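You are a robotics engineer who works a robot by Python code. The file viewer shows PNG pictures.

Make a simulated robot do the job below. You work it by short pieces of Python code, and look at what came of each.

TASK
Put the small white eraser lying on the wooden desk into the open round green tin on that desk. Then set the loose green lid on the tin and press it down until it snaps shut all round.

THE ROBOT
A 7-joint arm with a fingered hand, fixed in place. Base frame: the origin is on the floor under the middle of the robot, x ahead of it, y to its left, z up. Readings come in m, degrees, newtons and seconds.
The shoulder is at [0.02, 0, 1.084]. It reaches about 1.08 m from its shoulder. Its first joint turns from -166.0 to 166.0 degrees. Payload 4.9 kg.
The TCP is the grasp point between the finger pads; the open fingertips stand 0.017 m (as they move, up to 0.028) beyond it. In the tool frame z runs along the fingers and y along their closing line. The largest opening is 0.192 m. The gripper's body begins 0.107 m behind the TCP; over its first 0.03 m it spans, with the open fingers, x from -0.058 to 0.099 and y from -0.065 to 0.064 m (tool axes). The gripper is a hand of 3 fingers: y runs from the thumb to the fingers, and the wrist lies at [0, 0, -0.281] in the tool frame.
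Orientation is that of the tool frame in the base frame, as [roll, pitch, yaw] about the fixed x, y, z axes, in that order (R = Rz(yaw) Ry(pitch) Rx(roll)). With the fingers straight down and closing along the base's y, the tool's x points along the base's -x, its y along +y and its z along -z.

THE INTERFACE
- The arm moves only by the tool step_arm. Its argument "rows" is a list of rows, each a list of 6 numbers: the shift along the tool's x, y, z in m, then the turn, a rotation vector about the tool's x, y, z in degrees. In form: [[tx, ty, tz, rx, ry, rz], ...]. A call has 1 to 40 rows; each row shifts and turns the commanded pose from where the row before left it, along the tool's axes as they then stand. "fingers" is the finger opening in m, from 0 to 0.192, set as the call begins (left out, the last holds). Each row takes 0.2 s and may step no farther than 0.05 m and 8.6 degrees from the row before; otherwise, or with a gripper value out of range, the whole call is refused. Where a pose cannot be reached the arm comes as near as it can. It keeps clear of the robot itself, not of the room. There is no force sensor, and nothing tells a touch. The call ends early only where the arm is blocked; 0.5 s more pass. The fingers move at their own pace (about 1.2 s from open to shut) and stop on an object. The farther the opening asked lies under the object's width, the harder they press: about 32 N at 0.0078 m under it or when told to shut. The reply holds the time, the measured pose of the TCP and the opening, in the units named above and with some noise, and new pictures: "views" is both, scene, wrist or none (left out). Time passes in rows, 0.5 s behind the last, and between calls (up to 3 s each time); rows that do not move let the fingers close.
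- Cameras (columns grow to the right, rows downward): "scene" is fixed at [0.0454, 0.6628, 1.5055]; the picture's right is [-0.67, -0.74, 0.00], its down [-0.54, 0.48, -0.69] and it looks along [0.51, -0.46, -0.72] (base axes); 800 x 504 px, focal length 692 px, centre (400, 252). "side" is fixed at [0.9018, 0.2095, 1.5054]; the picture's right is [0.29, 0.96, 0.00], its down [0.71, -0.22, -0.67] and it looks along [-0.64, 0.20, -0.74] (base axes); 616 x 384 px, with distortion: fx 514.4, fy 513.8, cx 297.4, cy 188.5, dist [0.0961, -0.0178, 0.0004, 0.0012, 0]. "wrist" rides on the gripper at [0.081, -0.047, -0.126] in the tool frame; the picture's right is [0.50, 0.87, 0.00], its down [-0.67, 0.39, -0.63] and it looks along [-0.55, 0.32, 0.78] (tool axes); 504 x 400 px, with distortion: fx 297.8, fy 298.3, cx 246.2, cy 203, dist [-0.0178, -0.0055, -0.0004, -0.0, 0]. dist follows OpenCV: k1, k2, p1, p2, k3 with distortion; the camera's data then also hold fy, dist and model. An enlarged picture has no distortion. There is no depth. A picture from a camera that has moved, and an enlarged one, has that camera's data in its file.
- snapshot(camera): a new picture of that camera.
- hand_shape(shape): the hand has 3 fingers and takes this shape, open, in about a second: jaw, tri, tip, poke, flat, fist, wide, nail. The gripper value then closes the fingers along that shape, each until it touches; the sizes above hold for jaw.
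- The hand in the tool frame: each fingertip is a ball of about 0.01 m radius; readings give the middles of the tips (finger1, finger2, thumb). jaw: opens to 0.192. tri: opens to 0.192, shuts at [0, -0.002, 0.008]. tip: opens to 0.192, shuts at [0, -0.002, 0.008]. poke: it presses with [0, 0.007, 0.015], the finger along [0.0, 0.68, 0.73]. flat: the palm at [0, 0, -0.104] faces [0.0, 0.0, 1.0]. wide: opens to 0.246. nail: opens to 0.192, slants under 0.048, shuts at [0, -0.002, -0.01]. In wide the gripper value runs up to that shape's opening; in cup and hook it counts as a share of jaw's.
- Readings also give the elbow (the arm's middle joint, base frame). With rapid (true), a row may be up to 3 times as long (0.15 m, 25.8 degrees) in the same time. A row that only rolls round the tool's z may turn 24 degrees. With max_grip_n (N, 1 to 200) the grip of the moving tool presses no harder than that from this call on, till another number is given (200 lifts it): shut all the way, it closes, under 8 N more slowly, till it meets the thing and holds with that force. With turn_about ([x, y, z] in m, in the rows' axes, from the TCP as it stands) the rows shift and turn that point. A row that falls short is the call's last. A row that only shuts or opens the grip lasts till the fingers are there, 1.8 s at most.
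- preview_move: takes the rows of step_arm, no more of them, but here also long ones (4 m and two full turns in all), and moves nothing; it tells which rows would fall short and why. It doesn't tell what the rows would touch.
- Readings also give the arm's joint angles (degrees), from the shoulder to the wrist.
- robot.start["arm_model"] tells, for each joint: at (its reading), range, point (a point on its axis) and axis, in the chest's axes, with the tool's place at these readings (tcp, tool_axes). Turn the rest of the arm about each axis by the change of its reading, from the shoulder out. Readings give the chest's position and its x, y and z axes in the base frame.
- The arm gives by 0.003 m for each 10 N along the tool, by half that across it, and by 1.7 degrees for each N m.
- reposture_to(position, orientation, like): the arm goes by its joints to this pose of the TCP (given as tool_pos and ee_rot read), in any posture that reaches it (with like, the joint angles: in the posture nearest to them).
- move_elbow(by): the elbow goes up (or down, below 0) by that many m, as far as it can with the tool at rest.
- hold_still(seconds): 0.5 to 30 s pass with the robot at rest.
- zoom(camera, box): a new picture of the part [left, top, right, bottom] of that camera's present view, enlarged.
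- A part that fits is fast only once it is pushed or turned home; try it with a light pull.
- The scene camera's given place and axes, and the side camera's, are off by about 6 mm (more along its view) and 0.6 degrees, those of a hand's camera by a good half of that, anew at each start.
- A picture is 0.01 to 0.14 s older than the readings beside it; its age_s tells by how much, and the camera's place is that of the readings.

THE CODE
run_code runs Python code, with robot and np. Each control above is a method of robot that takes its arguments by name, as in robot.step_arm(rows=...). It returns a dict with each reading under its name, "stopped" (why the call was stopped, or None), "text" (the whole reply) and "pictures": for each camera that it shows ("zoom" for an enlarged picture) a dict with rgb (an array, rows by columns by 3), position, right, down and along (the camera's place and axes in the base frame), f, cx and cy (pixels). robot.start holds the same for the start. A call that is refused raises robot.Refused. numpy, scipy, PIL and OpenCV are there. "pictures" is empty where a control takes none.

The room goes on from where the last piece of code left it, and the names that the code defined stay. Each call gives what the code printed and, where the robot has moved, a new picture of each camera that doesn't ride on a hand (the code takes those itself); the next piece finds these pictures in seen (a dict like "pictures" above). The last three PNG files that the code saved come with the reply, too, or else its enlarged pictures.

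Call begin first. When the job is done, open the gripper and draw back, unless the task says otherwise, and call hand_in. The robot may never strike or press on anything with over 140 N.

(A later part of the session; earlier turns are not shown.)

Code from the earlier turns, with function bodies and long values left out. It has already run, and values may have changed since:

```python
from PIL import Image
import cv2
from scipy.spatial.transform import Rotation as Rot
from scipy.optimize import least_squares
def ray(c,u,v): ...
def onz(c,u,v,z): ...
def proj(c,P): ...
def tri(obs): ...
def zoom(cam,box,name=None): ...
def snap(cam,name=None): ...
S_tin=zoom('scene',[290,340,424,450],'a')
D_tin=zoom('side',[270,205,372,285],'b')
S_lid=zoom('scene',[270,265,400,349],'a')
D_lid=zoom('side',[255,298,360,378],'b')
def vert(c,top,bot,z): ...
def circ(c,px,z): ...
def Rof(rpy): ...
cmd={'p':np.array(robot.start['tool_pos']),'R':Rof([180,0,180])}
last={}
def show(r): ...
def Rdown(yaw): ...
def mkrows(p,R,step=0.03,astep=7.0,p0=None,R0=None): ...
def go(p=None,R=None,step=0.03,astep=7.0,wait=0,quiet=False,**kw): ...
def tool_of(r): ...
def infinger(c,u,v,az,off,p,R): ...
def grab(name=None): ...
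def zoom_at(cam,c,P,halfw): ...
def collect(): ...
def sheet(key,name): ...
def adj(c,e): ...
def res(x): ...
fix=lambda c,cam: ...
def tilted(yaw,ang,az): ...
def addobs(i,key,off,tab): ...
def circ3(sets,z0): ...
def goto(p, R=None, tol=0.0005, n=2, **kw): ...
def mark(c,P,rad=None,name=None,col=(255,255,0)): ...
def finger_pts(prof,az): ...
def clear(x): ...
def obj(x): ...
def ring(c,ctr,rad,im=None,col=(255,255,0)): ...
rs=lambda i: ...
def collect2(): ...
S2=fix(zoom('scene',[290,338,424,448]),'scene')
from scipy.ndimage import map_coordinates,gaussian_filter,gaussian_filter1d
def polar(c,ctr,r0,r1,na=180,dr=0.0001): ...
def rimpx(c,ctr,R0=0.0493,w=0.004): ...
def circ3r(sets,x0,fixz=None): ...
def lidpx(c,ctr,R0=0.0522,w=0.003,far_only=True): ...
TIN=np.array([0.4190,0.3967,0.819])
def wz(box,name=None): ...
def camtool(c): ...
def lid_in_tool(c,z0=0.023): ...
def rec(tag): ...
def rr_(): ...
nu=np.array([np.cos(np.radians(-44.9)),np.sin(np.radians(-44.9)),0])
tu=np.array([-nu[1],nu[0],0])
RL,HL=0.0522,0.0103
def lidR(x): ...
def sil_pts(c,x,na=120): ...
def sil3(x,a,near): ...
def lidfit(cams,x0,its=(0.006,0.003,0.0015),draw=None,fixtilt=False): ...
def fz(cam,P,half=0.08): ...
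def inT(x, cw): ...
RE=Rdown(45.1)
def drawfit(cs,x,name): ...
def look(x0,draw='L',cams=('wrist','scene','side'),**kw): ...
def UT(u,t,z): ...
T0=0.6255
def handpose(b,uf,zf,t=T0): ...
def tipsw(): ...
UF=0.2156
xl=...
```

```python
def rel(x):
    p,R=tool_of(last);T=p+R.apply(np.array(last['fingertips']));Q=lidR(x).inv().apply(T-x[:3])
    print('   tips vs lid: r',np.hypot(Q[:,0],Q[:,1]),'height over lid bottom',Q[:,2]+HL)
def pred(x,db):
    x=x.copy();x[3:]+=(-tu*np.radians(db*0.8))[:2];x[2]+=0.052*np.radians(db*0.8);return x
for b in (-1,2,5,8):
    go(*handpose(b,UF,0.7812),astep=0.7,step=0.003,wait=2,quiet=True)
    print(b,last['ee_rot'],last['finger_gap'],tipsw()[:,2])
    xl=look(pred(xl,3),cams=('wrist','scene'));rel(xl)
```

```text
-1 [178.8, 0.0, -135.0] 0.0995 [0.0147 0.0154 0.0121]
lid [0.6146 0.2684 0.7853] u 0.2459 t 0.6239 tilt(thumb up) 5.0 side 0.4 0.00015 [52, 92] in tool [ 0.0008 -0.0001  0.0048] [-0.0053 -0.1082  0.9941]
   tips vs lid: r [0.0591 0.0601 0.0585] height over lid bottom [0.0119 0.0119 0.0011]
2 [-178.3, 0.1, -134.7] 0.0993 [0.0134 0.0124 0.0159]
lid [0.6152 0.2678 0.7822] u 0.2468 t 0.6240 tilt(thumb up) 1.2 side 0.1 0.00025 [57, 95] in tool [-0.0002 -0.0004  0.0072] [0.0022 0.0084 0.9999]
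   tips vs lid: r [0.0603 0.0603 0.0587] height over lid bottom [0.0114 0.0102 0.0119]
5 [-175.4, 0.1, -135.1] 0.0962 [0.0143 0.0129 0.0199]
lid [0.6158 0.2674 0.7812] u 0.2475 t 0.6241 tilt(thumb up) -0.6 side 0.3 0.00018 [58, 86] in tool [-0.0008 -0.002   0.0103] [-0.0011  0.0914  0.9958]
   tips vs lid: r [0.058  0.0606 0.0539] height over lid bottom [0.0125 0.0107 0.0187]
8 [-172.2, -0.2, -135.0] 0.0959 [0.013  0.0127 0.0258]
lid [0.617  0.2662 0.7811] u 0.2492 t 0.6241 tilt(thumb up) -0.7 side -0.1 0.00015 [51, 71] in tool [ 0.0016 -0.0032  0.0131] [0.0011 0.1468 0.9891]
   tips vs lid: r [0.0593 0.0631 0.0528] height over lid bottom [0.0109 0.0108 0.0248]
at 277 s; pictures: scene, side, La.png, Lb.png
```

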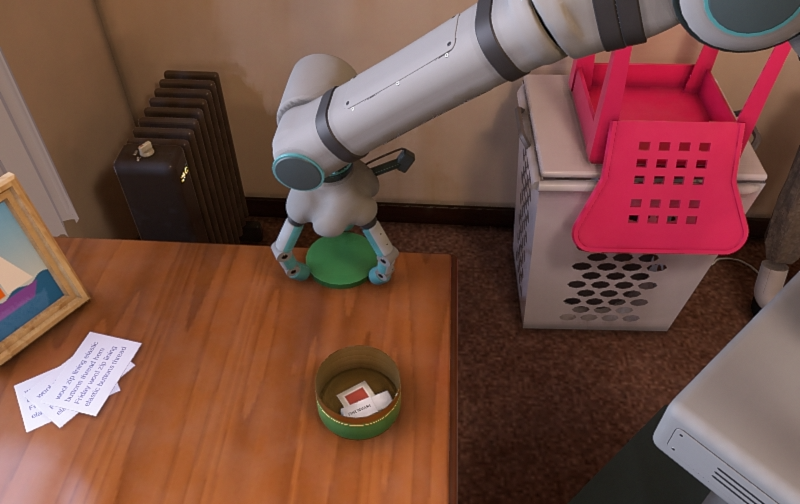

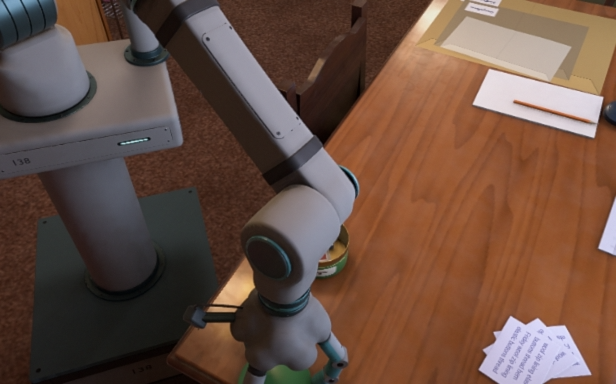

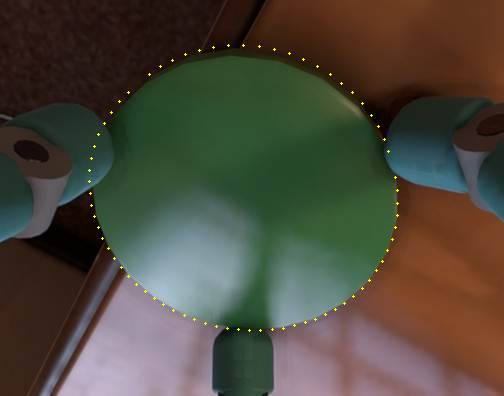

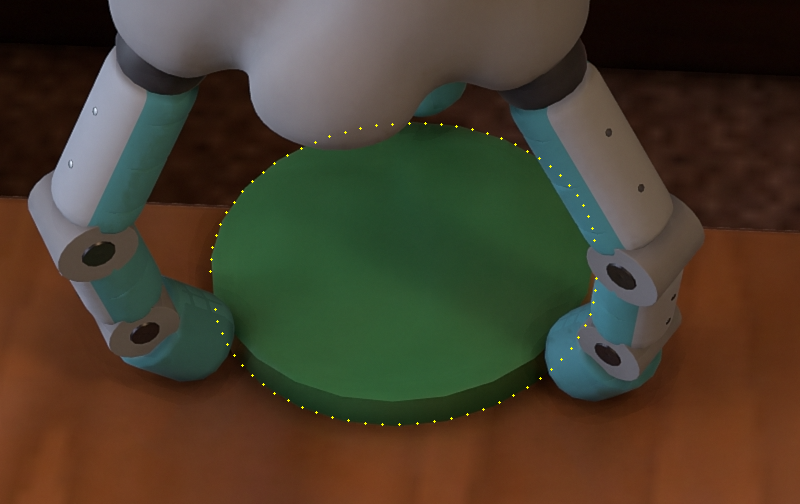

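```python
go(fingers=0.124,wait=5,quiet=True)
UF=0.2175
go(*handpose(0,UF,0.784),astep=2,step=0.003,quiet=True)
go(*handpose(-10.8,UF,0.783),astep=1.5,step=0.003,wait=1,quiet=True)
go(*handpose(-10.8,UF,0.7812),astep=1.5,step=0.003,fingers=0.108,wait=4)
print(tipsw())
go(fingers=0.097,max_grip_n=4,wait=12)
print(tipsw())
xl=look(np.array([*UT(0.247,0.624,0.781),0,0]),cams=('wrist','scene'));rel(xl)
```

```text
t 283.7 pos [0.617  0.2662 0.7844] rot [169.1, 0.1, -134.9] gap 0.1086 stop None
   tips [[0.056, 0.0323, 0.0078], [-0.055, 0.0322, 0.0089], [0.0004, -0.0634, 0.0082]] q [-25.5, 43.7, 17.9, 61.1, 11.7, 61.4, -115.6]
[[ 0.216   0.5681  0.0136]
 [ 0.2158  0.6791  0.0126]
 [ 0.3098  0.6237 -0.0048]]
t 286.8 pos [0.6171 0.2674 0.7825] rot [168.9, 0.1, -134.8] gap 0.0981 stop None
   tips [[0.0514, 0.0312, 0.0072], [-0.052, 0.0298, 0.0077], [0.0004, -0.0569, 0.0077]] q [-25.5, 43.8, 17.9, 60.9, 11.8, 61.5, -115.7]
[[ 0.2165  0.5735  0.0122]
 [ 0.2176  0.677   0.0116]
 [ 0.3027  0.6247 -0.0052]]
lid [0.6162 0.2681 0.7806] u 0.2472 t 0.6249 tilt(thumb up) 0.2 side 0.0 0.00015 [48, 91] in tool [0.0005 0.0013 0.0028] [ 0.0005 -0.192   0.9814]
   tips vs lid: r [0.0598 0.0599 0.0555] height over lid bottom [ 0.0112  0.0105 -0.0065]
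at 287 s; pictures: scene, side, La.png, Lb.png
```

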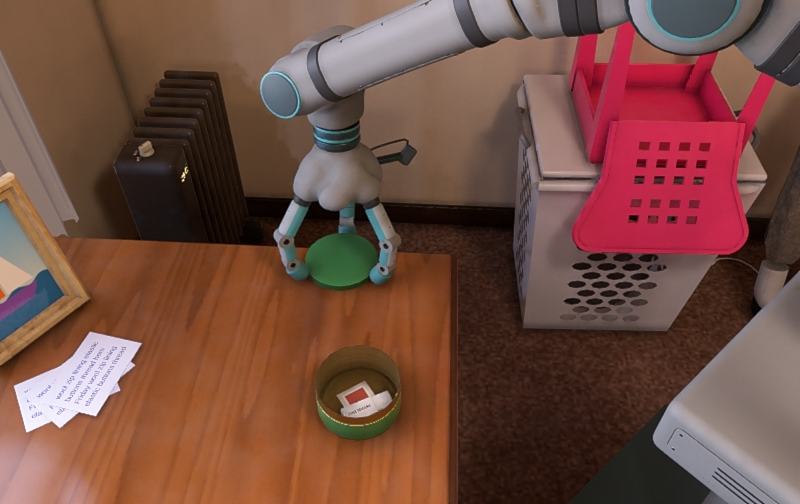

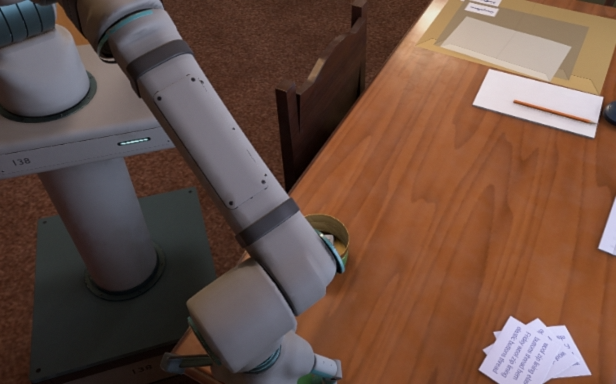

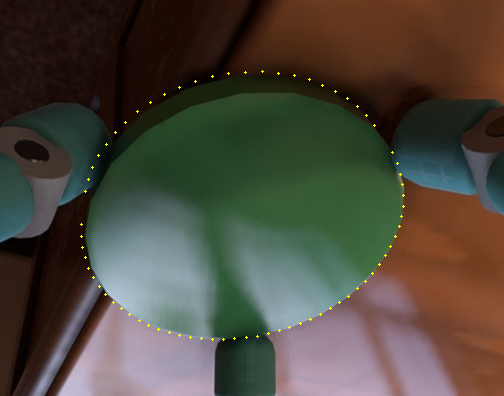

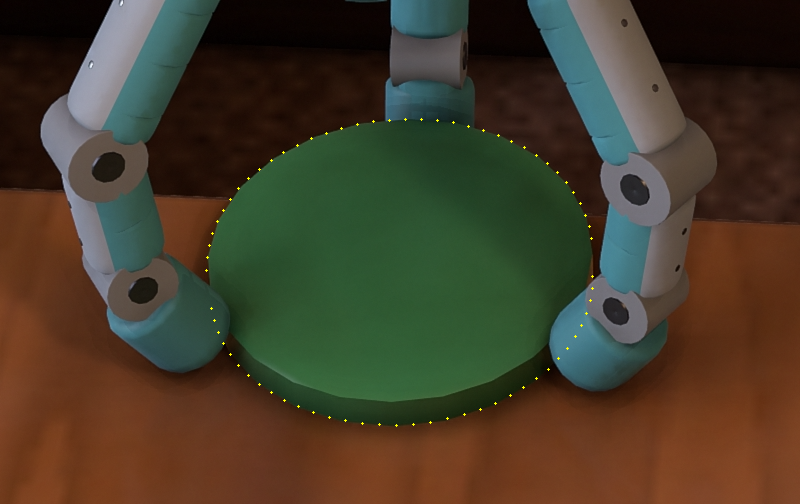

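```python
bprev=-10.8
for b in (-8,-5,-2,1,4):
    go(*handpose(b,UF,0.7805),astep=0.7,step=0.003,wait=2,quiet=True)
    print(b,last['ee_rot'],last['finger_gap'],tipsw()[:,2])
    xl=look(pred(xl,b-bprev),cams=('wrist','scene'));rel(xl);bprev=b
    p,R=tool_of(last);Q=lidR(xl).inv().apply(p+R.apply(np.array(last['fingertips']))-xl[:3])
    if Q[2,2]+HL>-0.001: break
```

```text
-8 [171.7, 0.2, -134.9] 0.098 [0.0123 0.0134 0.0003]
lid [0.6155 0.2685 0.783 ] u 0.2464 t 0.6247 tilt(thumb up) 2.2 side 0.0 0.00026 [51, 92] in tool [-0.0002  0.0022  0.0027] [ 0.0051 -0.1819  0.9833]
   tips vs lid: r [0.0587 0.0608 0.0573] height over lid bottom [ 0.0099  0.0109 -0.0054]
-5 [174.6, -0.1, -134.8] 0.0981 [0.0132 0.014  0.0054]
lid [0.6148 0.2688 0.7851] u 0.2458 t 0.6244 tilt(thumb up) 4.2 side 0.4 0.00014 [51, 93] in tool [-0.0007  0.0009  0.0007] [-0.0063 -0.1656  0.9862]
   tips vs lid: r [0.0586 0.0611 0.0571] height over lid bottom [ 0.0102  0.0102 -0.0044]
-2 [177.4, 0.2, -134.8] 0.098 [0.0129 0.014  0.0094]
lid [0.6143 0.2696 0.7872] u 0.2449 t 0.6246 tilt(thumb up) 6.1 side 0.4 0.00024 [56, 93] in tool [-0.0005  0.0014  0.002 ] [-0.0018 -0.1522  0.9883]
   tips vs lid: r [0.0608 0.0605 0.0569] height over lid bottom [ 0.0087  0.0091 -0.0044]
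1 [-179.4, 0.1, -134.9] 0.0981 [0.0131 0.0137 0.0138]
lid [0.6152 0.2683 0.7883] u 0.2464 t 0.6243 tilt(thumb up) 8.5 side 0.1 0.00028 [57, 91] in tool [-0.0007  0.0014  0.0003] [ 0.0007 -0.1369  0.9906]
   tips vs lid: r [0.0599 0.0624 0.0561] height over lid bottom [ 0.009   0.0094 -0.0035]
4 [-176.5, 0.2, -134.7] 0.0981 [0.0126 0.0118 0.0179]
lid [0.6157 0.269  0.7897] u 0.2462 t 0.6251 tilt(thumb up) 11.0 side 0.3 0.00015 [62, 73] in tool [-0.0007  0.0021  0.0012] [ 0.0001 -0.1298  0.9916]
   tips vs lid: r [0.0607 0.062  0.0556] height over lid bottom [ 0.0086  0.0075 -0.0031]
at 294 s; pictures: scene, side, La.png, Lb.png
```

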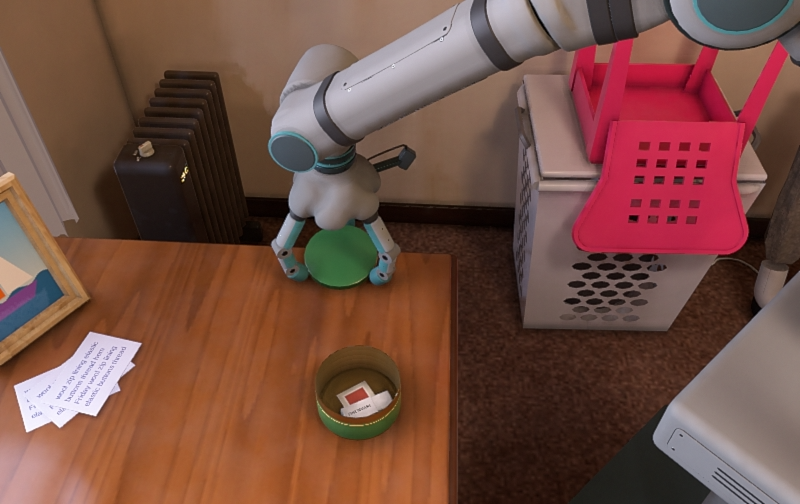

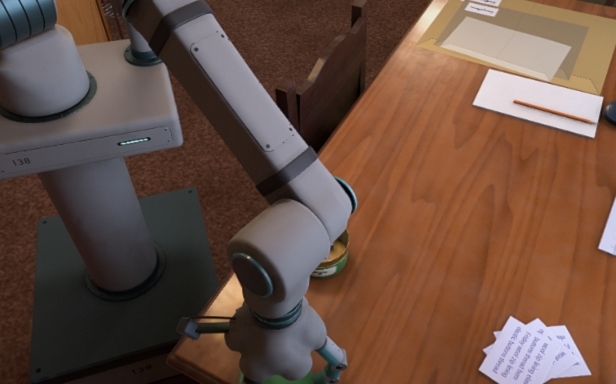

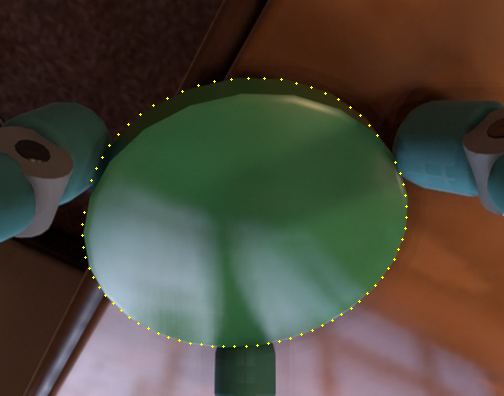

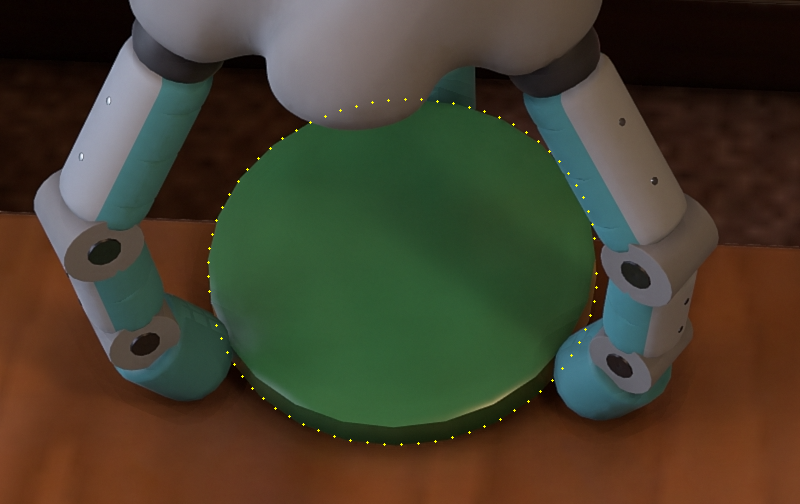

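```python
for b in (6.5,9):
    go(*handpose(b,UF,0.7802),astep=0.7,step=0.003,wait=2,quiet=True)
    print(b,last['ee_rot'],last['finger_gap'],tipsw()[:,2])
    xl=look(pred(xl,b-bprev),cams=('wrist','scene'));rel(xl);bprev=b
    p,R=tool_of(last);Q=lidR(xl).inv().apply(p+R.apply(np.array(last['fingertips']))-xl[:3])
    if Q[2,2]+HL>-0.001: break
```

```text
6.5 [-173.9, 0.4, -134.9] 0.0983 [0.0121 0.0115 0.0215]
lid [0.6144 0.2699 0.7928] u 0.2447 t 0.6248 tilt(thumb up) 13.4 side -0.5 0.00025 [61, 67] in tool [-0.0006  0.0013 -0.0008] [ 0.0145 -0.1289  0.9915]
   tips vs lid: r [0.059  0.0619 0.0574] height over lid bottom [ 0.0051  0.0056 -0.0056]
9 [-171.5, 0.4, -135.0] 0.0983 [0.0132 0.0126 0.0263]
lid [0.6133 0.27   0.7951] u 0.2438 t 0.6242 tilt(thumb up) 15.9 side -1.1 0.00029 [67, 58] in tool [-0.0013  0.0013 -0.0016] [ 0.0259 -0.1298  0.9913]
   tips vs lid: r [0.0603 0.0616 0.0564] height over lid bottom [ 0.0049  0.0066 -0.0054]
at 297 s; pictures: scene, side, La.png, Lb.png
```

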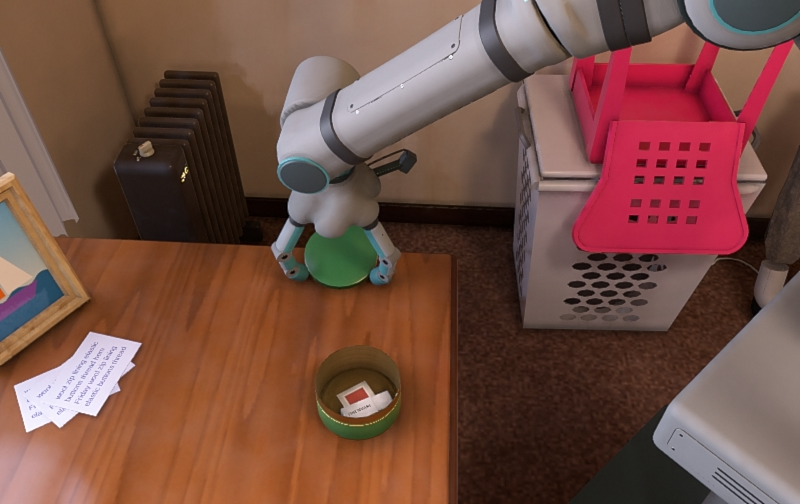

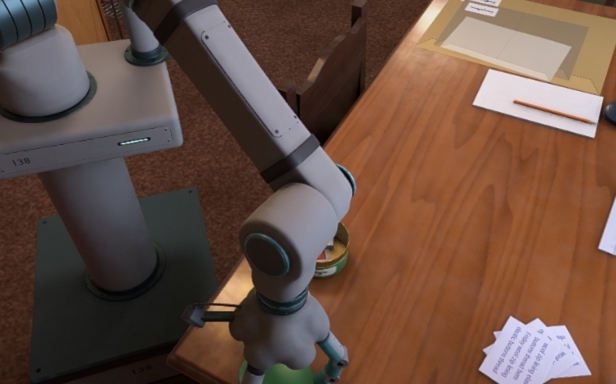

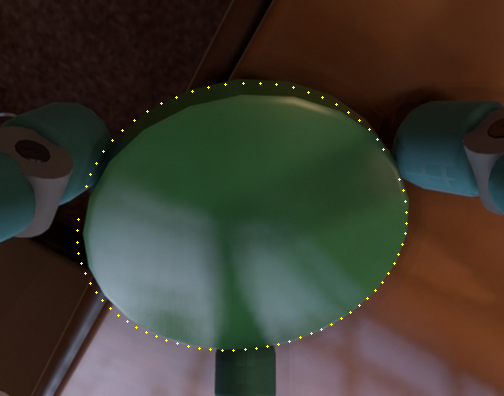

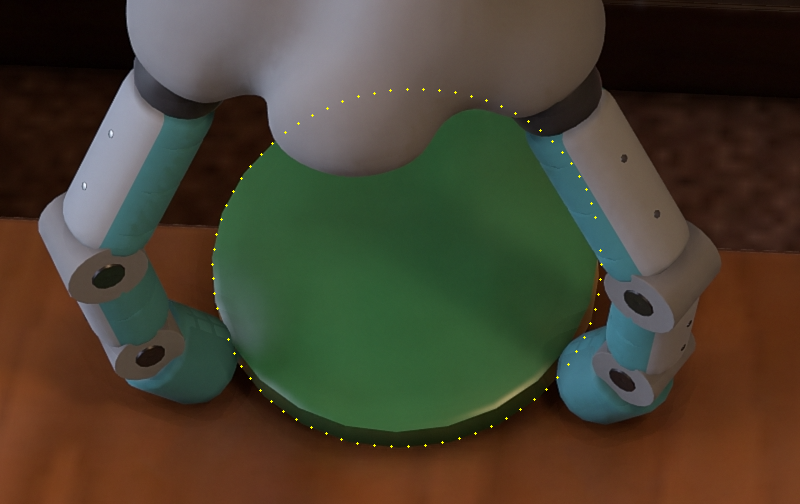

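```python
go(fingers=0.093,max_grip_n=6,wait=6)
xl=look(xl,cams=('wrist','scene'),draw=None);rel(xl)
p0=cmd['p'].copy()
go(p0+[0,0,0.004]-nu*0.008,step=0.0015,wait=1,quiet=True)
x_=xl.copy();x_[:3]+=np.array([0,0,0.003])-nu*0.008
xl=look(x_,cams=('wrist','scene'),draw=None);rel(xl)
go(p0+[0,0,0.008]-nu*0.06,step=0.004,wait=2)
x_=xl.copy();x_[:3]+=np.array([0,0,0.004])-nu*0.052
xl=look(x_,cams=('wrist','scene'));rel(xl)
```

```text
t 298.6 pos [0.6143 0.2693 0.7949] rot [-171.5, 0.3, -135.1] gap 0.0978 stop None
   tips [[0.0521, 0.031, 0.0074], [-0.0531, 0.031, 0.0072], [0.0004, -0.0569, 0.0077]] q [-33.8, 34.3, 23.1, 71.9, -10.9, 49.5, -94.1]
lid [0.6138 0.27   0.7946] u 0.2442 t 0.6245 tilt(thumb up) 15.8 side -0.5 0.00016 [64, 60] in tool [-0.0003  0.0016 -0.001 ] [ 0.0125 -0.1272  0.9918]
   tips vs lid: r [0.0606 0.0613 0.0563] height over lid bottom [ 0.0063  0.0079 -0.0045]
lid [0.6073 0.2766 0.7965] u 0.2350 t 0.6246 tilt(thumb up) 17.6 side -0.6 0.00017 [61, 52] in tool [-0.0004  0.0017 -0.0012] [ 0.0127 -0.1511  0.9884]
   tips vs lid: r [0.059  0.0614 0.0547] height over lid bottom [ 0.0054  0.0074 -0.0066]
t 303.6 pos [0.5739 0.3114 0.7991] rot [-171.0, 0.2, -135.1] gap 0.0988 stop None
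   tips [[0.0515, 0.0305, 0.0073], [-0.0521, 0.0313, 0.0082], [0.0004, -0.0565, 0.0069]] q [-39.4, 30.9, 24.2, 75.2, -11.7, 49.2, -87.8]
lid [0.5711 0.3128 0.8002] u 0.1837 t 0.6247 tilt(thumb up) 17.1 side -0.4 0.00015 [44, 31] in tool [-0.0006  0.002  -0.0004] [ 0.0093 -0.1429  0.9896]
   tips vs lid: r [0.0581 0.0608 0.0575] height over lid bottom [ 0.005   0.0051 -0.0065]
at 304 s; pictures: scene, side, La.png, Lb.png
```

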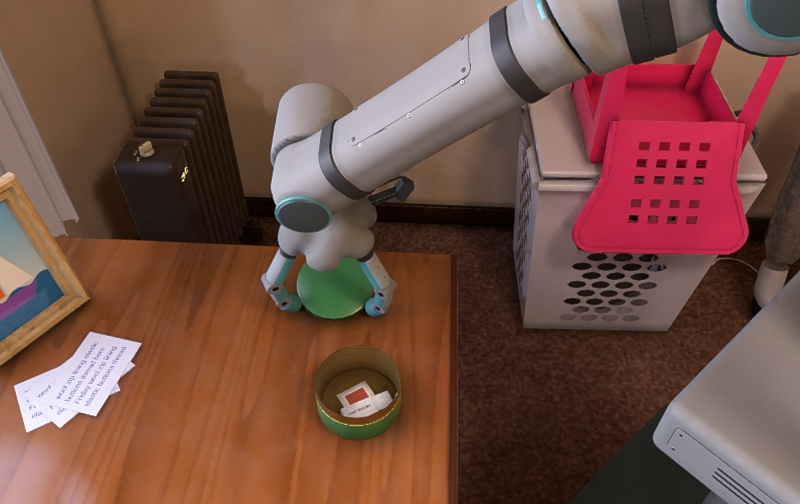

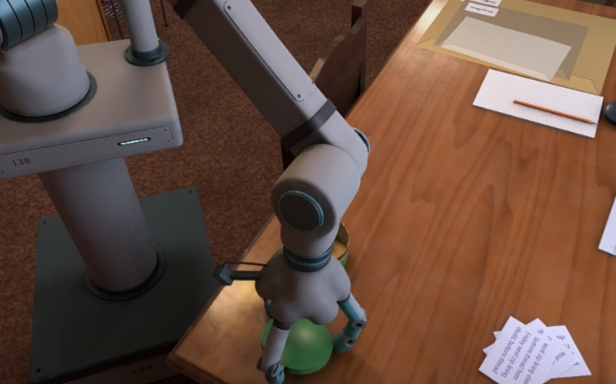

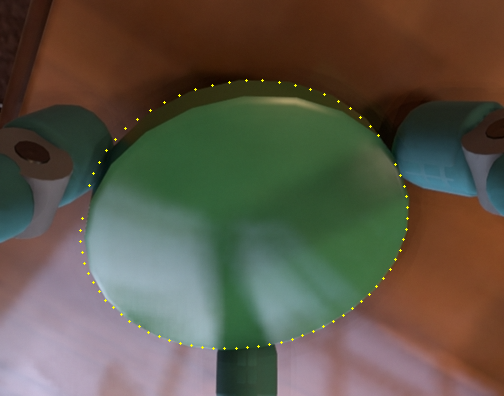

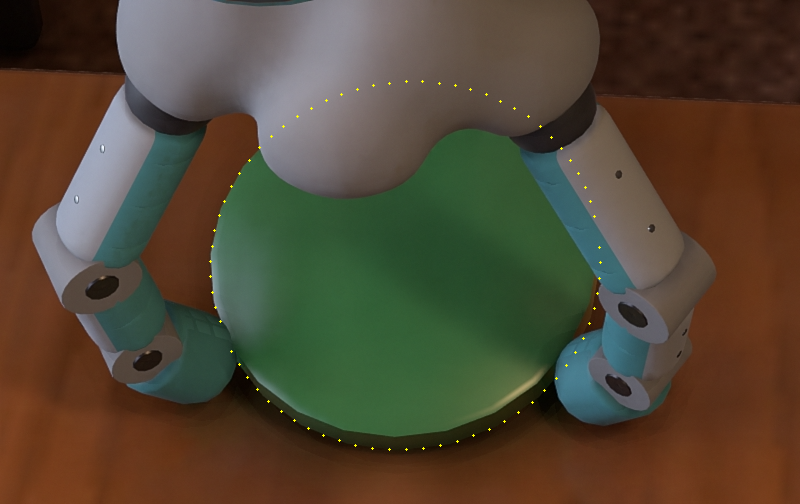

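```python
go(cmd['p']+[0,0,0.014],step=0.003,wait=1,quiet=True)
Rl=Rot.from_rotvec(-tu*np.radians(-8.1))*RE
go(cmd['p']+[0,0,0.004],Rl,step=0.003,astep=1.5,wait=3)
LT=np.array([-0.0005,0.0018,-0.0006])
def guess():
    p,R=tool_of(last);return np.array([*(p+R.apply(LT)),0,0])
xl=look(guess());rel(xl)
```

```text
t 308.0 pos [0.5718 0.3116 0.8188] rot [171.9, -0.2, -134.7] gap 0.0988 stop None
   tips [[0.0515, 0.0305, 0.0073], [-0.0521, 0.0313, 0.0082], [0.0004, -0.0565, 0.0069]] q [-32.1, 35.0, 19.9, 68.3, 9.2, 59.1, -108.0]
lid [0.5706 0.3129 0.8191] u 0.1833 t 0.6244 tilt(thumb up) 0.1 side 1.0 0.00017 [32, 94, 39] in tool [-0.0001  0.0025  0.0005] [-0.0169 -0.1409  0.9899]
   tips vs lid: r [0.0595 0.0602 0.0567] height over lid bottom [ 0.0082  0.0053 -0.0049]
at 308 s; pictures: scene, side, La.png, Lb.png, Lc.png
```

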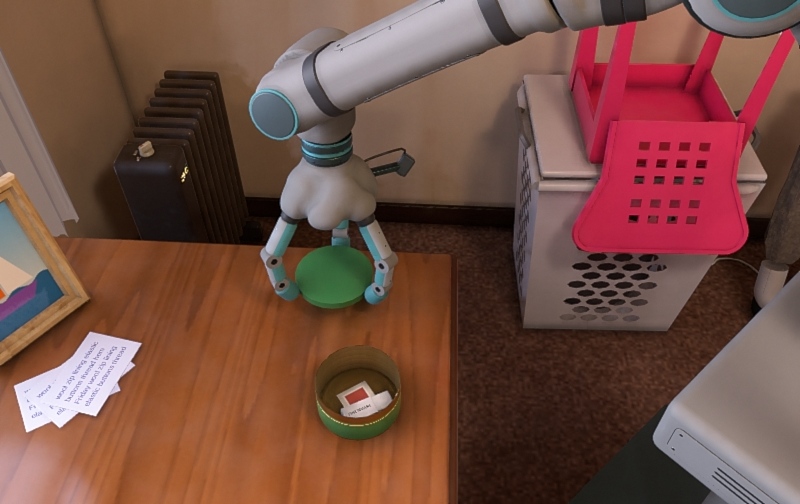

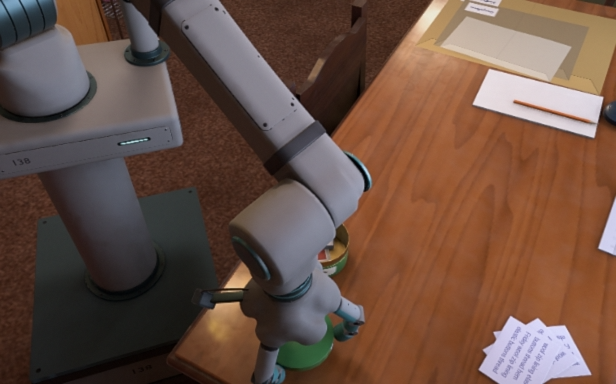

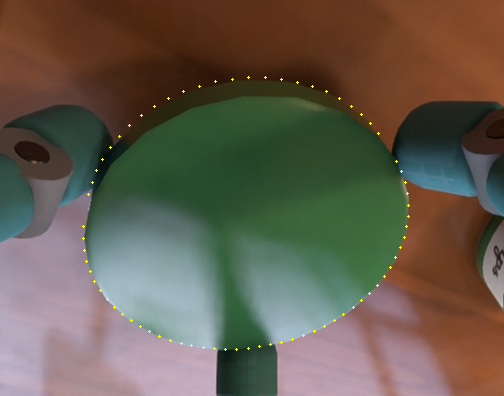

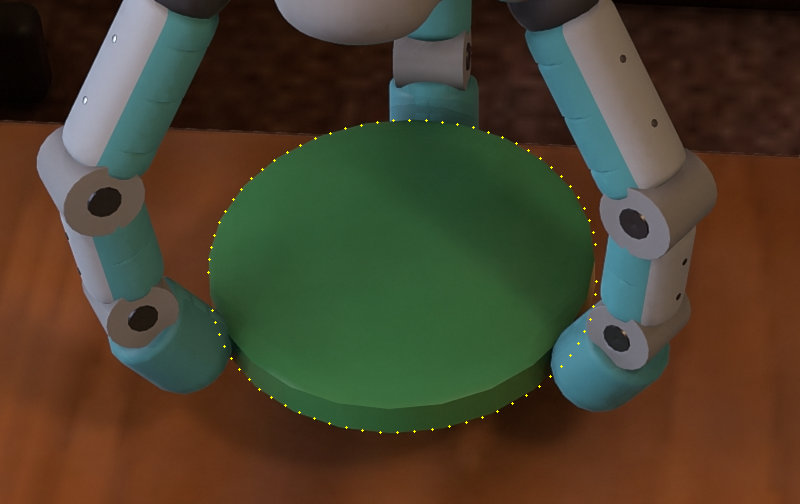

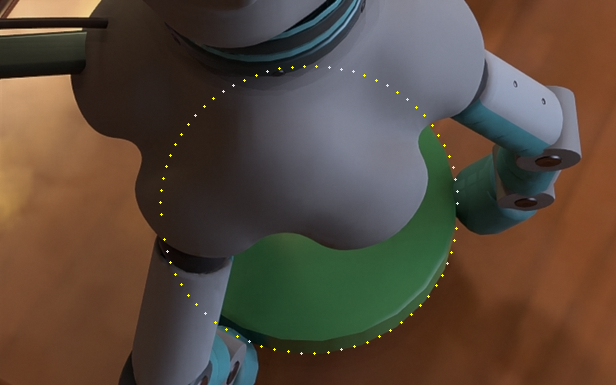

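```python
go(cmd['p']+[0,0,0.042],step=0.006,wait=1,quiet=True)
S3=fix(zoom('scene',[290,338,424,448]),'scene')
print('tin picture change',np.abs(S3['rgb'].astype(float)-S2['rgb']).mean())
g=lambda c:cv2.GaussianBlur(cv2.cvtColor(c['rgb'],cv2.COLOR_RGB2GRAY),(0,0),1).astype(np.float32)[150:480,190:620]
print(cv2.phaseCorrelate(g(S2),g(S3),cv2.createHanningWindow((430,330),cv2.CV_32F)))
LT=np.array([-0.0003,0.0022,0.0])
def lidgo(P,R=None,**kw):
    R=cmd['R'] if R is None else R
    return go(np.array(P)-R.apply(LT),R,**kw)
lidgo([TIN[0],TIN[1],0.861],step=0.010,wait=2)
lidgo([TIN[0],TIN[1],0.850],step=0.003,wait=3)
xl=look(guess());rel(xl)
```

```text
tin picture change 1.5536020171957672
((-0.010041136228323921, -0.01741837661481327), 0.8382512018023205)
t 313.9 pos [0.4197 0.394  0.86  ] rot [171.9, -0.2, -134.7] gap 0.0979 stop None
   tips [[0.0529, 0.0317, 0.0074], [-0.0511, 0.0316, 0.0067], [0.0003, -0.0562, 0.0079]] q [-47.5, 17.7, 23.6, 85.1, 10.0, 53.8, -93.7]
t 315.4 pos [0.4215 0.3941 0.8496] rot [171.9, -0.2, -134.7] gap 0.0979 stop None
   tips [[0.0513, 0.0306, 0.0067], [-0.0523, 0.0311, 0.0066], [0.0003, -0.0562, 0.0079]] q [-47.4, 18.5, 24.0, 84.8, 10.1, 52.9, -94.0]
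lid [0.4184 0.3957 0.8491] u 0.0171 t 0.5756 tilt(thumb up) 0.1 side 1.9 0.00018 [28, 82, 54] in tool [0.0007 0.0023 0.0006] [-0.0353 -0.1435  0.989 ]
   tips vs lid: r [0.0575 0.0604 0.0578] height over lid bottom [ 0.0103  0.0067 -0.005 ]
at 315 s; pictures: scene, side, La.png, Lb.png, Lc.png
```

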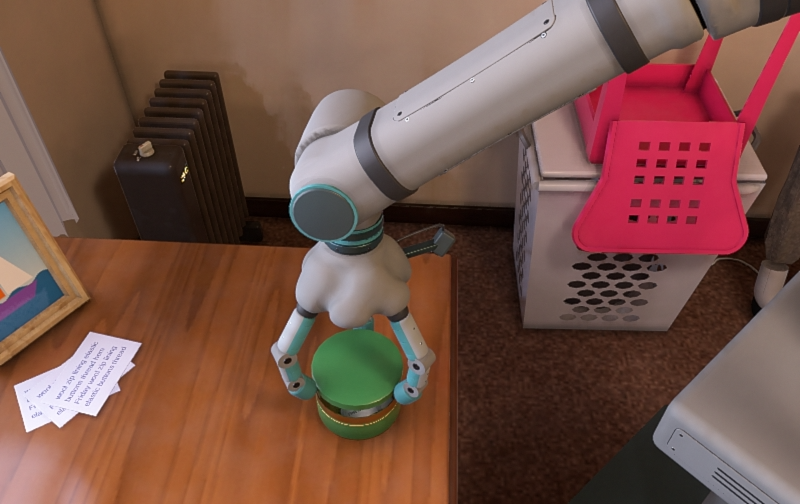

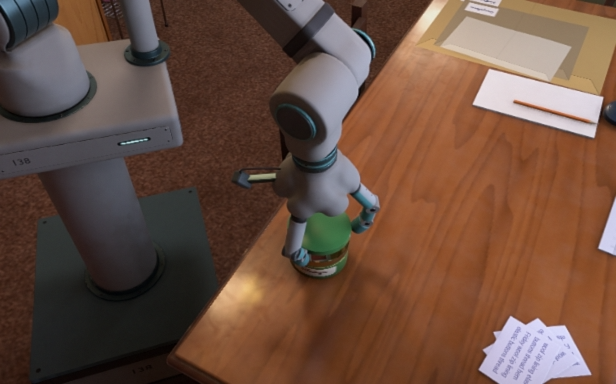

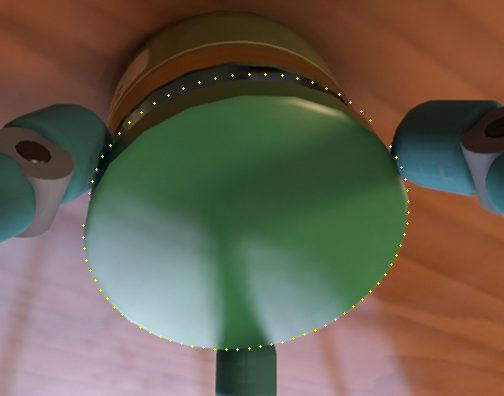

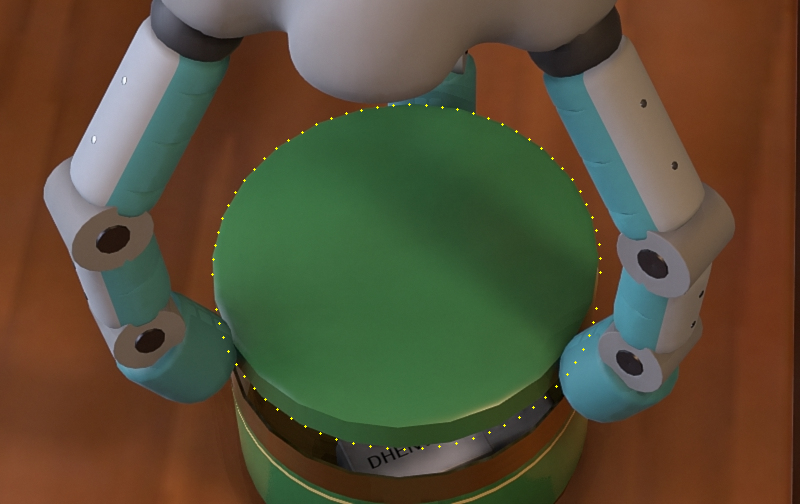

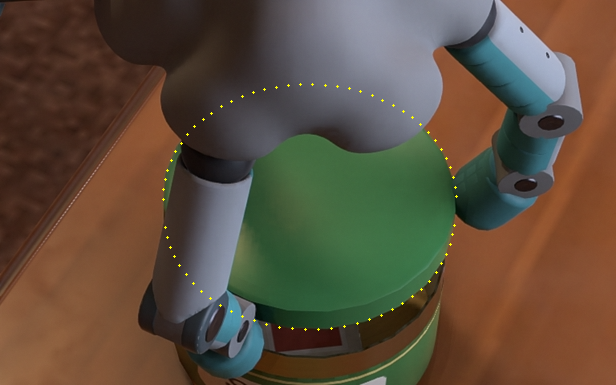

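```python
def edge_snap(c,P,Pn,w_,mode='grad',thr=1.5):
    im=c['rgb'].astype(float);H,W=im.shape[:2]
    uv=proj(c,P);t=proj(c,Pn)-uv;nn=np.stack([t[:,1],-t[:,0]],1);tt=t/np.linalg.norm(t,axis=1)[:,None];nn/=np.linalg.norm(nn,axis=1)[:,None]
    sc=c['f']/((P.mean(0)-c['position'])@c['along']);L=w_*sc+4
    ss=np.arange(-L,L+.1,0.25);I=0
    for dt in (-2,0,2):
        Q=uv[:,None,:]+ss[None,:,None]*nn[:,None,:]+dt*tt[:,None,:]
        I=I+np.stack([map_coordinates(im[:,:,k],[Q[:,:,1],Q[:,:,0]],order=1,mode='nearest') for k in range(3)],2)/3
    if mode=='grad': D=np.linalg.norm(gaussian_filter1d(I,4,axis=1,order=1),axis=2)*4
    else: D=-gaussian_filter1d(I[:,:,0]+I[:,:,1],5,axis=1,order=2)*16
    D[:,:16]=0;D[:,-16:]=0;j=D.argmax(1);q=uv+ss[j][:,None]*nn
    ok=(D.max(1)>thr)&(j>17)&(j<len(ss)-18)&(q[:,0]>2)&(q[:,0]<W-3)&(q[:,1]>2)&(q[:,1]<H-3)
    return q,nn,ok,sc
def circpts(x,a,rad,dz): return x[:3]+lidR(x).apply(np.stack([rad*np.cos(a),rad*np.sin(a),dz+0*a],1))
def ringfit(cams,x0,rings,its=(0.0015,0.001,0.0007),nfree=5):
    x=np.array(x0,float)
    for w_ in its:
        data=[]
        for c in cams:
            for rad,dz,which,mode in rings:
                a,near=sil_pts(c,x,144)
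                if which=='near':
                    d=c['position']-x[:3];a=a[np.cos(a-np.arctan2(d[1],d[0]))>np.hypot(d[0],d[1])**-1*rad+0.15]
                q,nn,ok,sc=edge_snap(c,circpts(x,a,rad,dz),circpts(x,a+0.01,rad,dz),w_,mode)
                if ok.sum(): data.append((c,a[ok],rad,dz,q[ok],nn[ok],sc))
        def f(y):
            y=np.concatenate([y,x[len(y):]])
            return np.concatenate([np.einsum('ij,ij->i',proj(c,circpts(y,a,rad,dz))-q,nn)/sc for c,a,rad,dz,q,nn,sc in data])
        s=least_squares(f,x[:nfree],x_scale=([.001]*3+[.02]*2)[:nfree],loss='cauchy',f_scale=0.0002);x=np.concatenate([s.x,x[nfree:]])
    return x,round(float(np.median(np.abs(s.fun))),5),[len(d[1]) for d in data]
LRINGS=[(0.0522,0,'all','grad'),(0.0522,-HL,'near','grad')]
# reference: the lid flat on the desk
xr,e,n=ringfit([fix(S_lid,'scene'),fix(D_lid,'side')],[0.5587,0.3305,0.7795,0,0],LRINGS);print('ref',xr[:3],np.degrees(xr[3:]),e,n)
# tin before and after
for nm,cs,x0 in (('tin0',[fix(S_tin,'scene'),fix(D_tin,'side')],[0.4179,0.399,0.8195,0,0]),):
    for dz in (-0.016,):
        for rad in (0.0500,0.0504):
            xt,e,n=ringfit(cs,x0,[(rad,dz,'near','ridge')],nfree=3,its=(0.002,0.001));print(nm,rad,xt[:3],e,n)
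    xt,e,n=ringfit(cs,x0,[(0.0497,0,'all','grad')],nfree=3);print(nm,'rim',xt[:3],e,n)
def pair():
    return [fix(zoom('scene',[285,322,429,446]),'scene'),fix(zoom('side',[266,196,374,284]),'side')]
cs=pair()
xl,e,n=ringfit(cs,[*xl[:3],0,0],LRINGS,its=(0.0025,0.0015,0.001,0.0007));print('lid',xl[:3],np.degrees(xl[3:]),e,n)
xt,e,n=ringfit(cs,[*TIN,0,0],[(0.0502,-0.016,'near','ridge')],nfree=3,its=(0.002,0.001));print('tin',xt[:3],e,n)
def drawr(cs,items,name='R'):
    for c,k in zip(cs,'abc'):
        im=c['rgb'].copy()
        for x,rings,col in items:
            for rad,dz,which,mode in rings:
                a=np.linspace(0,2*np.pi,48,endpoint=False)
                if which=='near':
                    d=c['position']-x[:3];a=a[np.cos(a-np.arctan2(d[1],d[0]))>0]
                for u,v in proj(c,circpts(x,a,rad,dz)): cv2.circle(im,(int(round(u)),int(round(v))),1,col,-1)
        Image.fromarray(im).save(name+k+'.png')
TR=[(0.0502,-0.016,'near','ridge')]
drawr(cs,[(xl,LRINGS,(255,255,0)),(xt,TR,(255,0,255))])
```

```text
ref [0.5585 0.3305 0.7796] [0.0023 0.0649] 0.00021 [126, 52, 143, 45]
tin0 0.05 [0.4179 0.3992 0.8192] 8e-05 [60, 60]
tin0 0.0504 [0.4179 0.3991 0.82  ] 0.00012 [60, 60]
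tin0 rim [0.4183 0.3988 0.8193] 0.00019 [110, 124]
lid [0.4183 0.3959 0.8501] [ 0.8686 -0.2224] 0.00015 [123, 43, 69, 43]
tin [0.4193 0.3964 0.8198] 7e-05 [56, 43]
at 315 s; pictures: Ra.png, Rb.png
```

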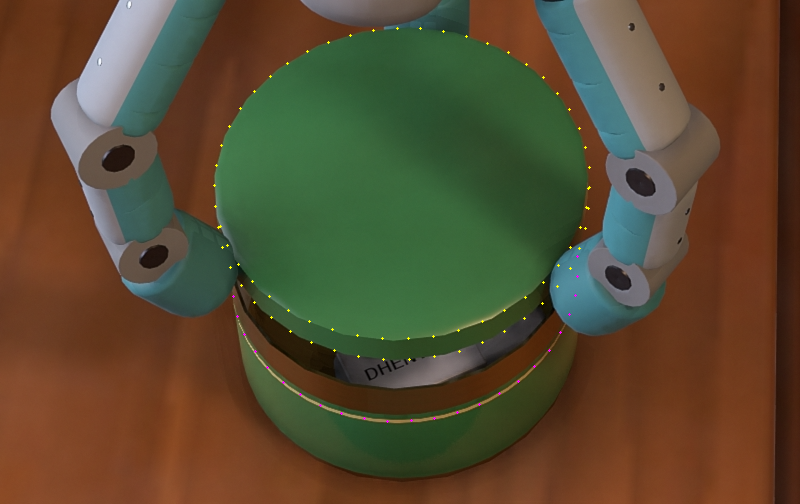

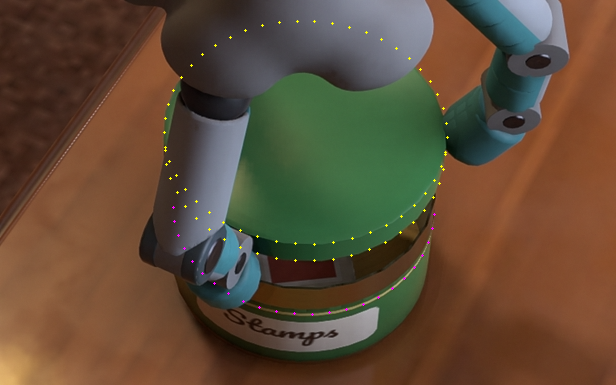

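```python
def meas(x0,draw=True,its=(0.002,0.0012,0.0007)):
    global xt
    cs=pair()
    x,e,n=ringfit(cs,x0,LRINGS,its=its)
    xt,e2,n2=ringfit(cs,xt,TR,nfree=3,its=(0.002,0.001))
    print('lid',x[:3],'tilt',np.degrees(x[3:]).round(2),e,n,'| tin',xt[:3],e2,'| lid-tin mm',((x[:3]-xt[:3])*1000).round(1))
    if draw: drawr(cs,[(x,LRINGS,(255,255,0)),(xt,TR,(255,0,255))])
    return x
def trim(x,target,level=True,**kw):
    dR=Rot.from_rotvec([-x[3],-x[4],0]) if level else Rot.identity()
    ctr=cmd['p']+cmd['R'].apply(LT)
    R=dR*cmd['R']
    return go(ctr+(np.array(target)-x[:3])-R.apply(LT),R,**kw)
tg=np.array([xt[0],xt[1],0.840])+nu*0.0005
trim(xl,tg,step=0.002,wait=3)
xl=meas([*tg,0,0],draw=False)
tg=np.array([xt[0],xt[1],0.8325])+nu*0.0004
trim(xl,tg,level=False,step=0.0015,wait=3)
xl=meas([*tg,0,0])
c=wz([100,25,400,263],'Rc')
```

```text
t 317.3 pos [0.4213 0.3944 0.8398] rot [172.5, -0.8, -134.8] gap 0.0979 stop None
   tips [[0.0513, 0.0306, 0.0067], [-0.0523, 0.0311, 0.0066], [0.0003, -0.0562, 0.0079]] q [-47.5, 19.8, 24.3, 84.2, 9.6, 52.5, -93.5]
lid [0.4196 0.3958 0.8396] tilt [ 0.25 -0.12] 0.00015 [120, 47, 74, 42] | tin [0.4193 0.3965 0.8198] 6e-05 | lid-tin mm [ 0.3 -0.7 19.7]
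t 319.0 pos [0.4213 0.3963 0.8335] rot [172.5, -0.8, -134.8] gap 0.0979 stop None
   tips [[0.0513, 0.0306, 0.0067], [-0.0523, 0.0311, 0.0066], [0.0003, -0.0562, 0.0079]] q [-47.6, 20.3, 24.6, 84.1, 9.6, 51.9, -93.6]
lid [0.4194 0.3959 0.8327] tilt [ 0.19 -0.12] 0.00015 [123, 49, 72, 41] | tin [0.419  0.3968 0.8198] 6e-05 | lid-tin mm [ 0.4 -0.8 13. ]
at 319 s; pictures: scene, side, Ra.png, Rb.png, Rc.png
```

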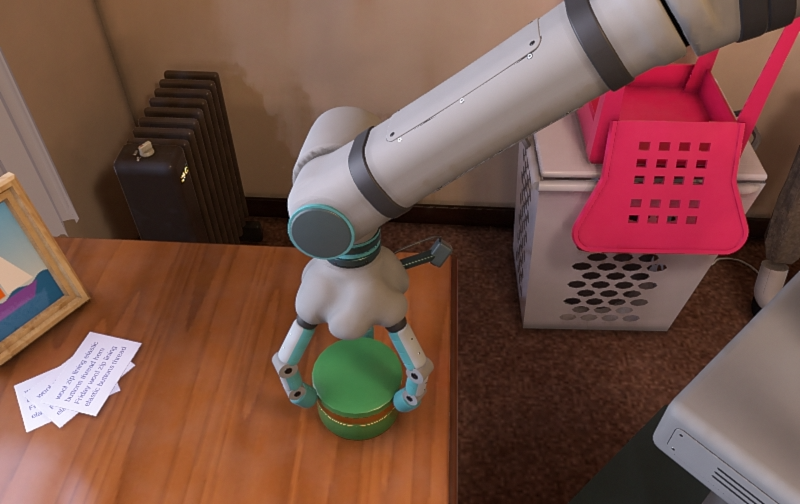

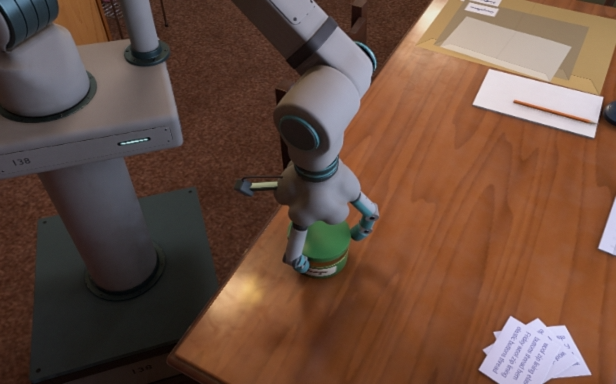

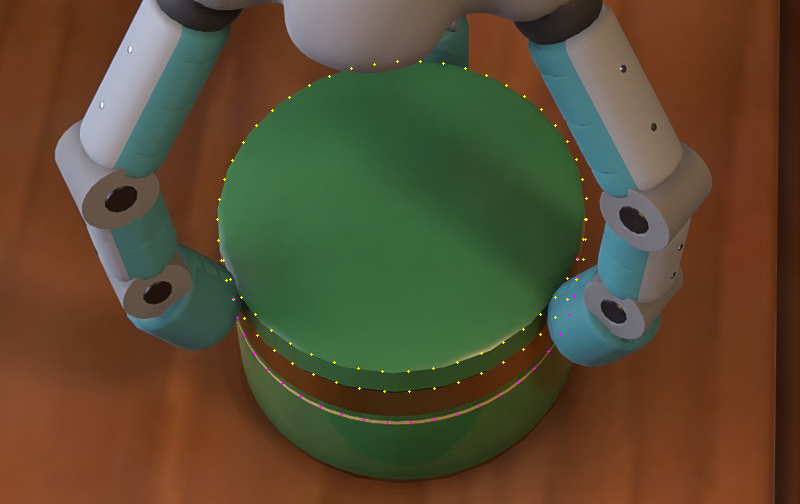

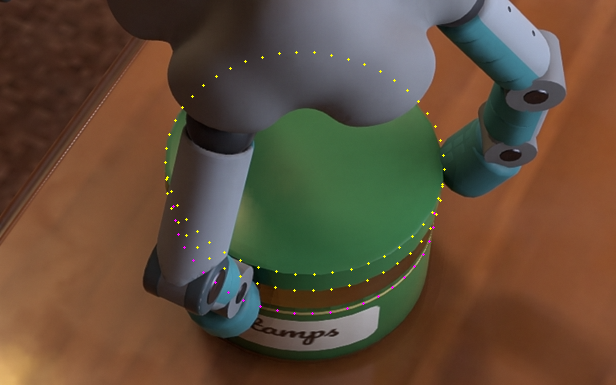

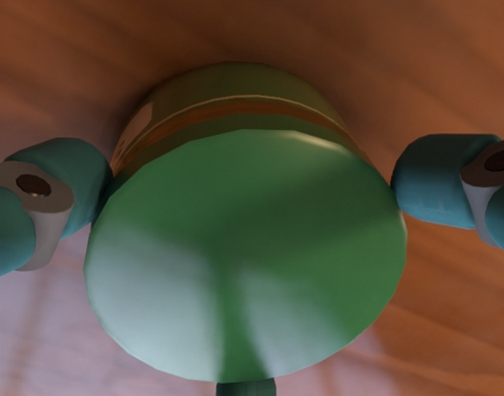

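```python
for i in range(4):
    go(cmd['p']+[0,0,-0.002],step=0.001,wait=2,quiet=True)
    print(cmd['p'][2].round(4),last['tool_pos'],last['ee_rot'],last['finger_gap'])
    x_=xl.copy();x_[2]-=0.001
    xl=meas(x_,its=(0.0025,0.0012,0.0007))
    if np.degrees(np.hypot(*xl[3:]))>2: break
c=wz([100,25,400,263],'Rc')
```

```text
0.8306 [0.4212, 0.3948, 0.8311] [172.5, -0.8, -134.8] 0.0979
lid [0.4195 0.396  0.8313] tilt [ 0.15 -0.04] 0.00015 [122, 46, 75, 39] | tin [0.419  0.3968 0.8198] 6e-05 | lid-tin mm [ 0.5 -0.8 11.5]
0.8286 [0.4226, 0.3955, 0.8304] [172.2, -0.8, -134.7] 0.0979
lid [0.4198 0.3963 0.8302] tilt [0.52 0.54] 0.00015 [127, 46, 76, 40] | tin [0.419  0.397  0.8198] 7e-05 | lid-tin mm [ 0.8 -0.6 10.4]
0.8266 [0.4228, 0.3956, 0.8301] [172.1, -0.8, -134.7] 0.0979
lid [0.4199 0.3963 0.8302] tilt [0.52 0.49] 0.00015 [127, 47, 73, 41] | tin [0.4191 0.397  0.8198] 7e-05 | lid-tin mm [ 0.8 -0.6 10.4]
0.8246 [0.4208, 0.3963, 0.8276] [172.2, -0.5, -134.7] 0.0975
lid [0.4199 0.3963 0.8302] tilt [0.59 0.53] 0.00016 [124, 50, 71, 42] | tin [0.4191 0.397  0.8198] 8e-05 | lid-tin mm [ 0.8 -0.6 10.4]
at 323 s; pictures: scene, side, Ra.png, Rb.png, Rc.png
```

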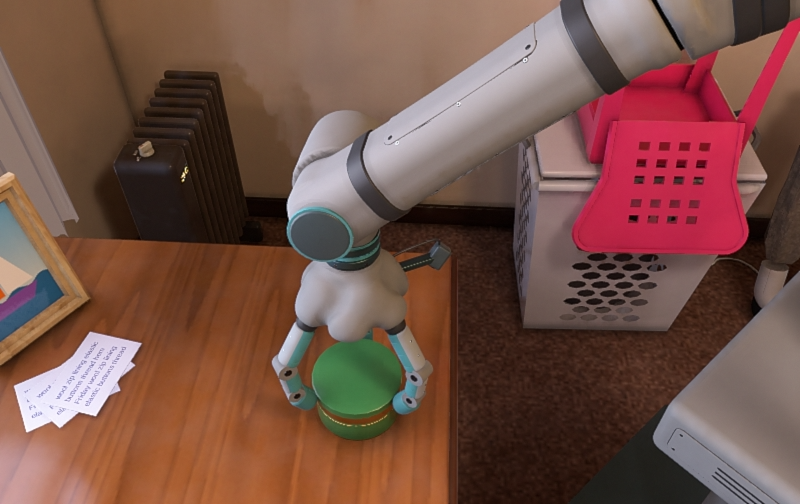

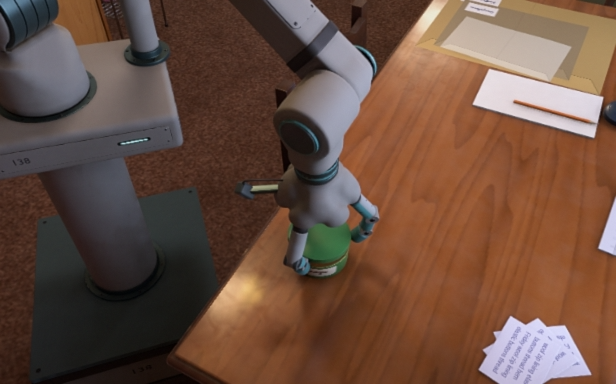

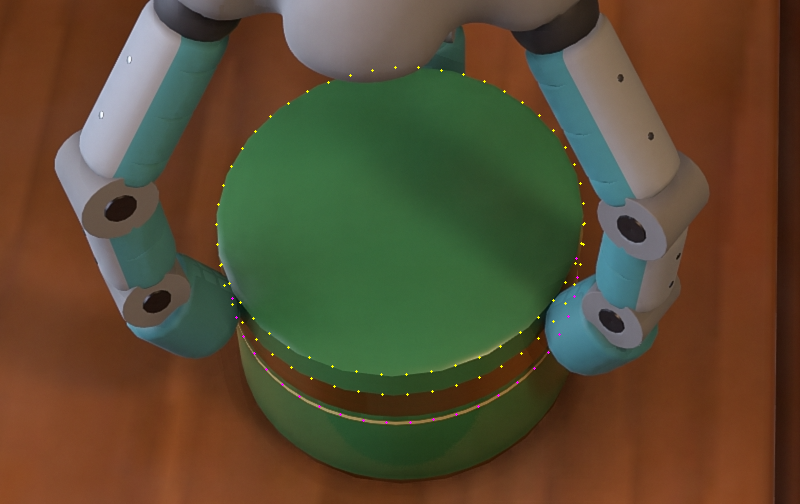

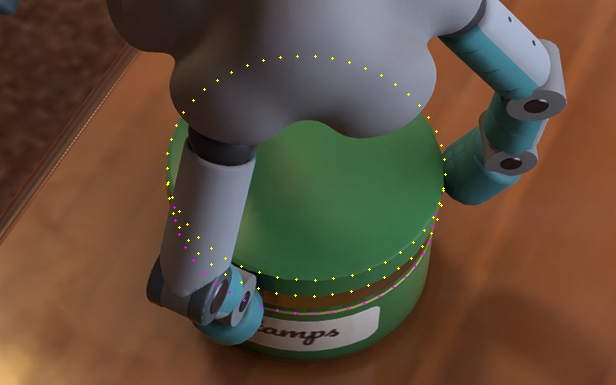

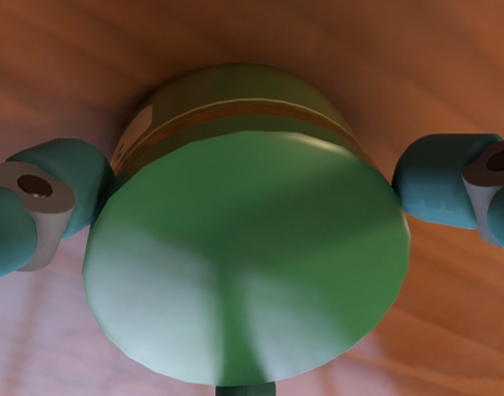

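```python
go(cmd['p']+[0,0,0.0025],step=0.001,wait=1,quiet=True)
go(fingers=0.125,wait=6)
xl=meas(xl,its=(0.004,0.0025,0.0012,0.0007))
c=wz([100,25,400,263],'Rc')
```

```text
t 325.9 pos [0.4229 0.396  0.8255] rot [172.4, -0.7, -134.9] gap 0.1249 stop None
   tips [[0.0629, 0.0361, 0.0072], [-0.0631, 0.0369, 0.0076], [-0.0002, -0.0724, 0.0078]] q [-47.6, 20.9, 24.8, 83.8, 9.7, 51.4, -93.7]
lid [0.4203 0.3963 0.8302] tilt [0.57 0.53] 0.00015 [124, 53, 75, 44] | tin [0.4191 0.3969 0.8197] 6e-05 | lid-tin mm [ 1.3 -0.7 10.5]
at 326 s; pictures: scene, side, Ra.png, Rb.png, Rc.png
```

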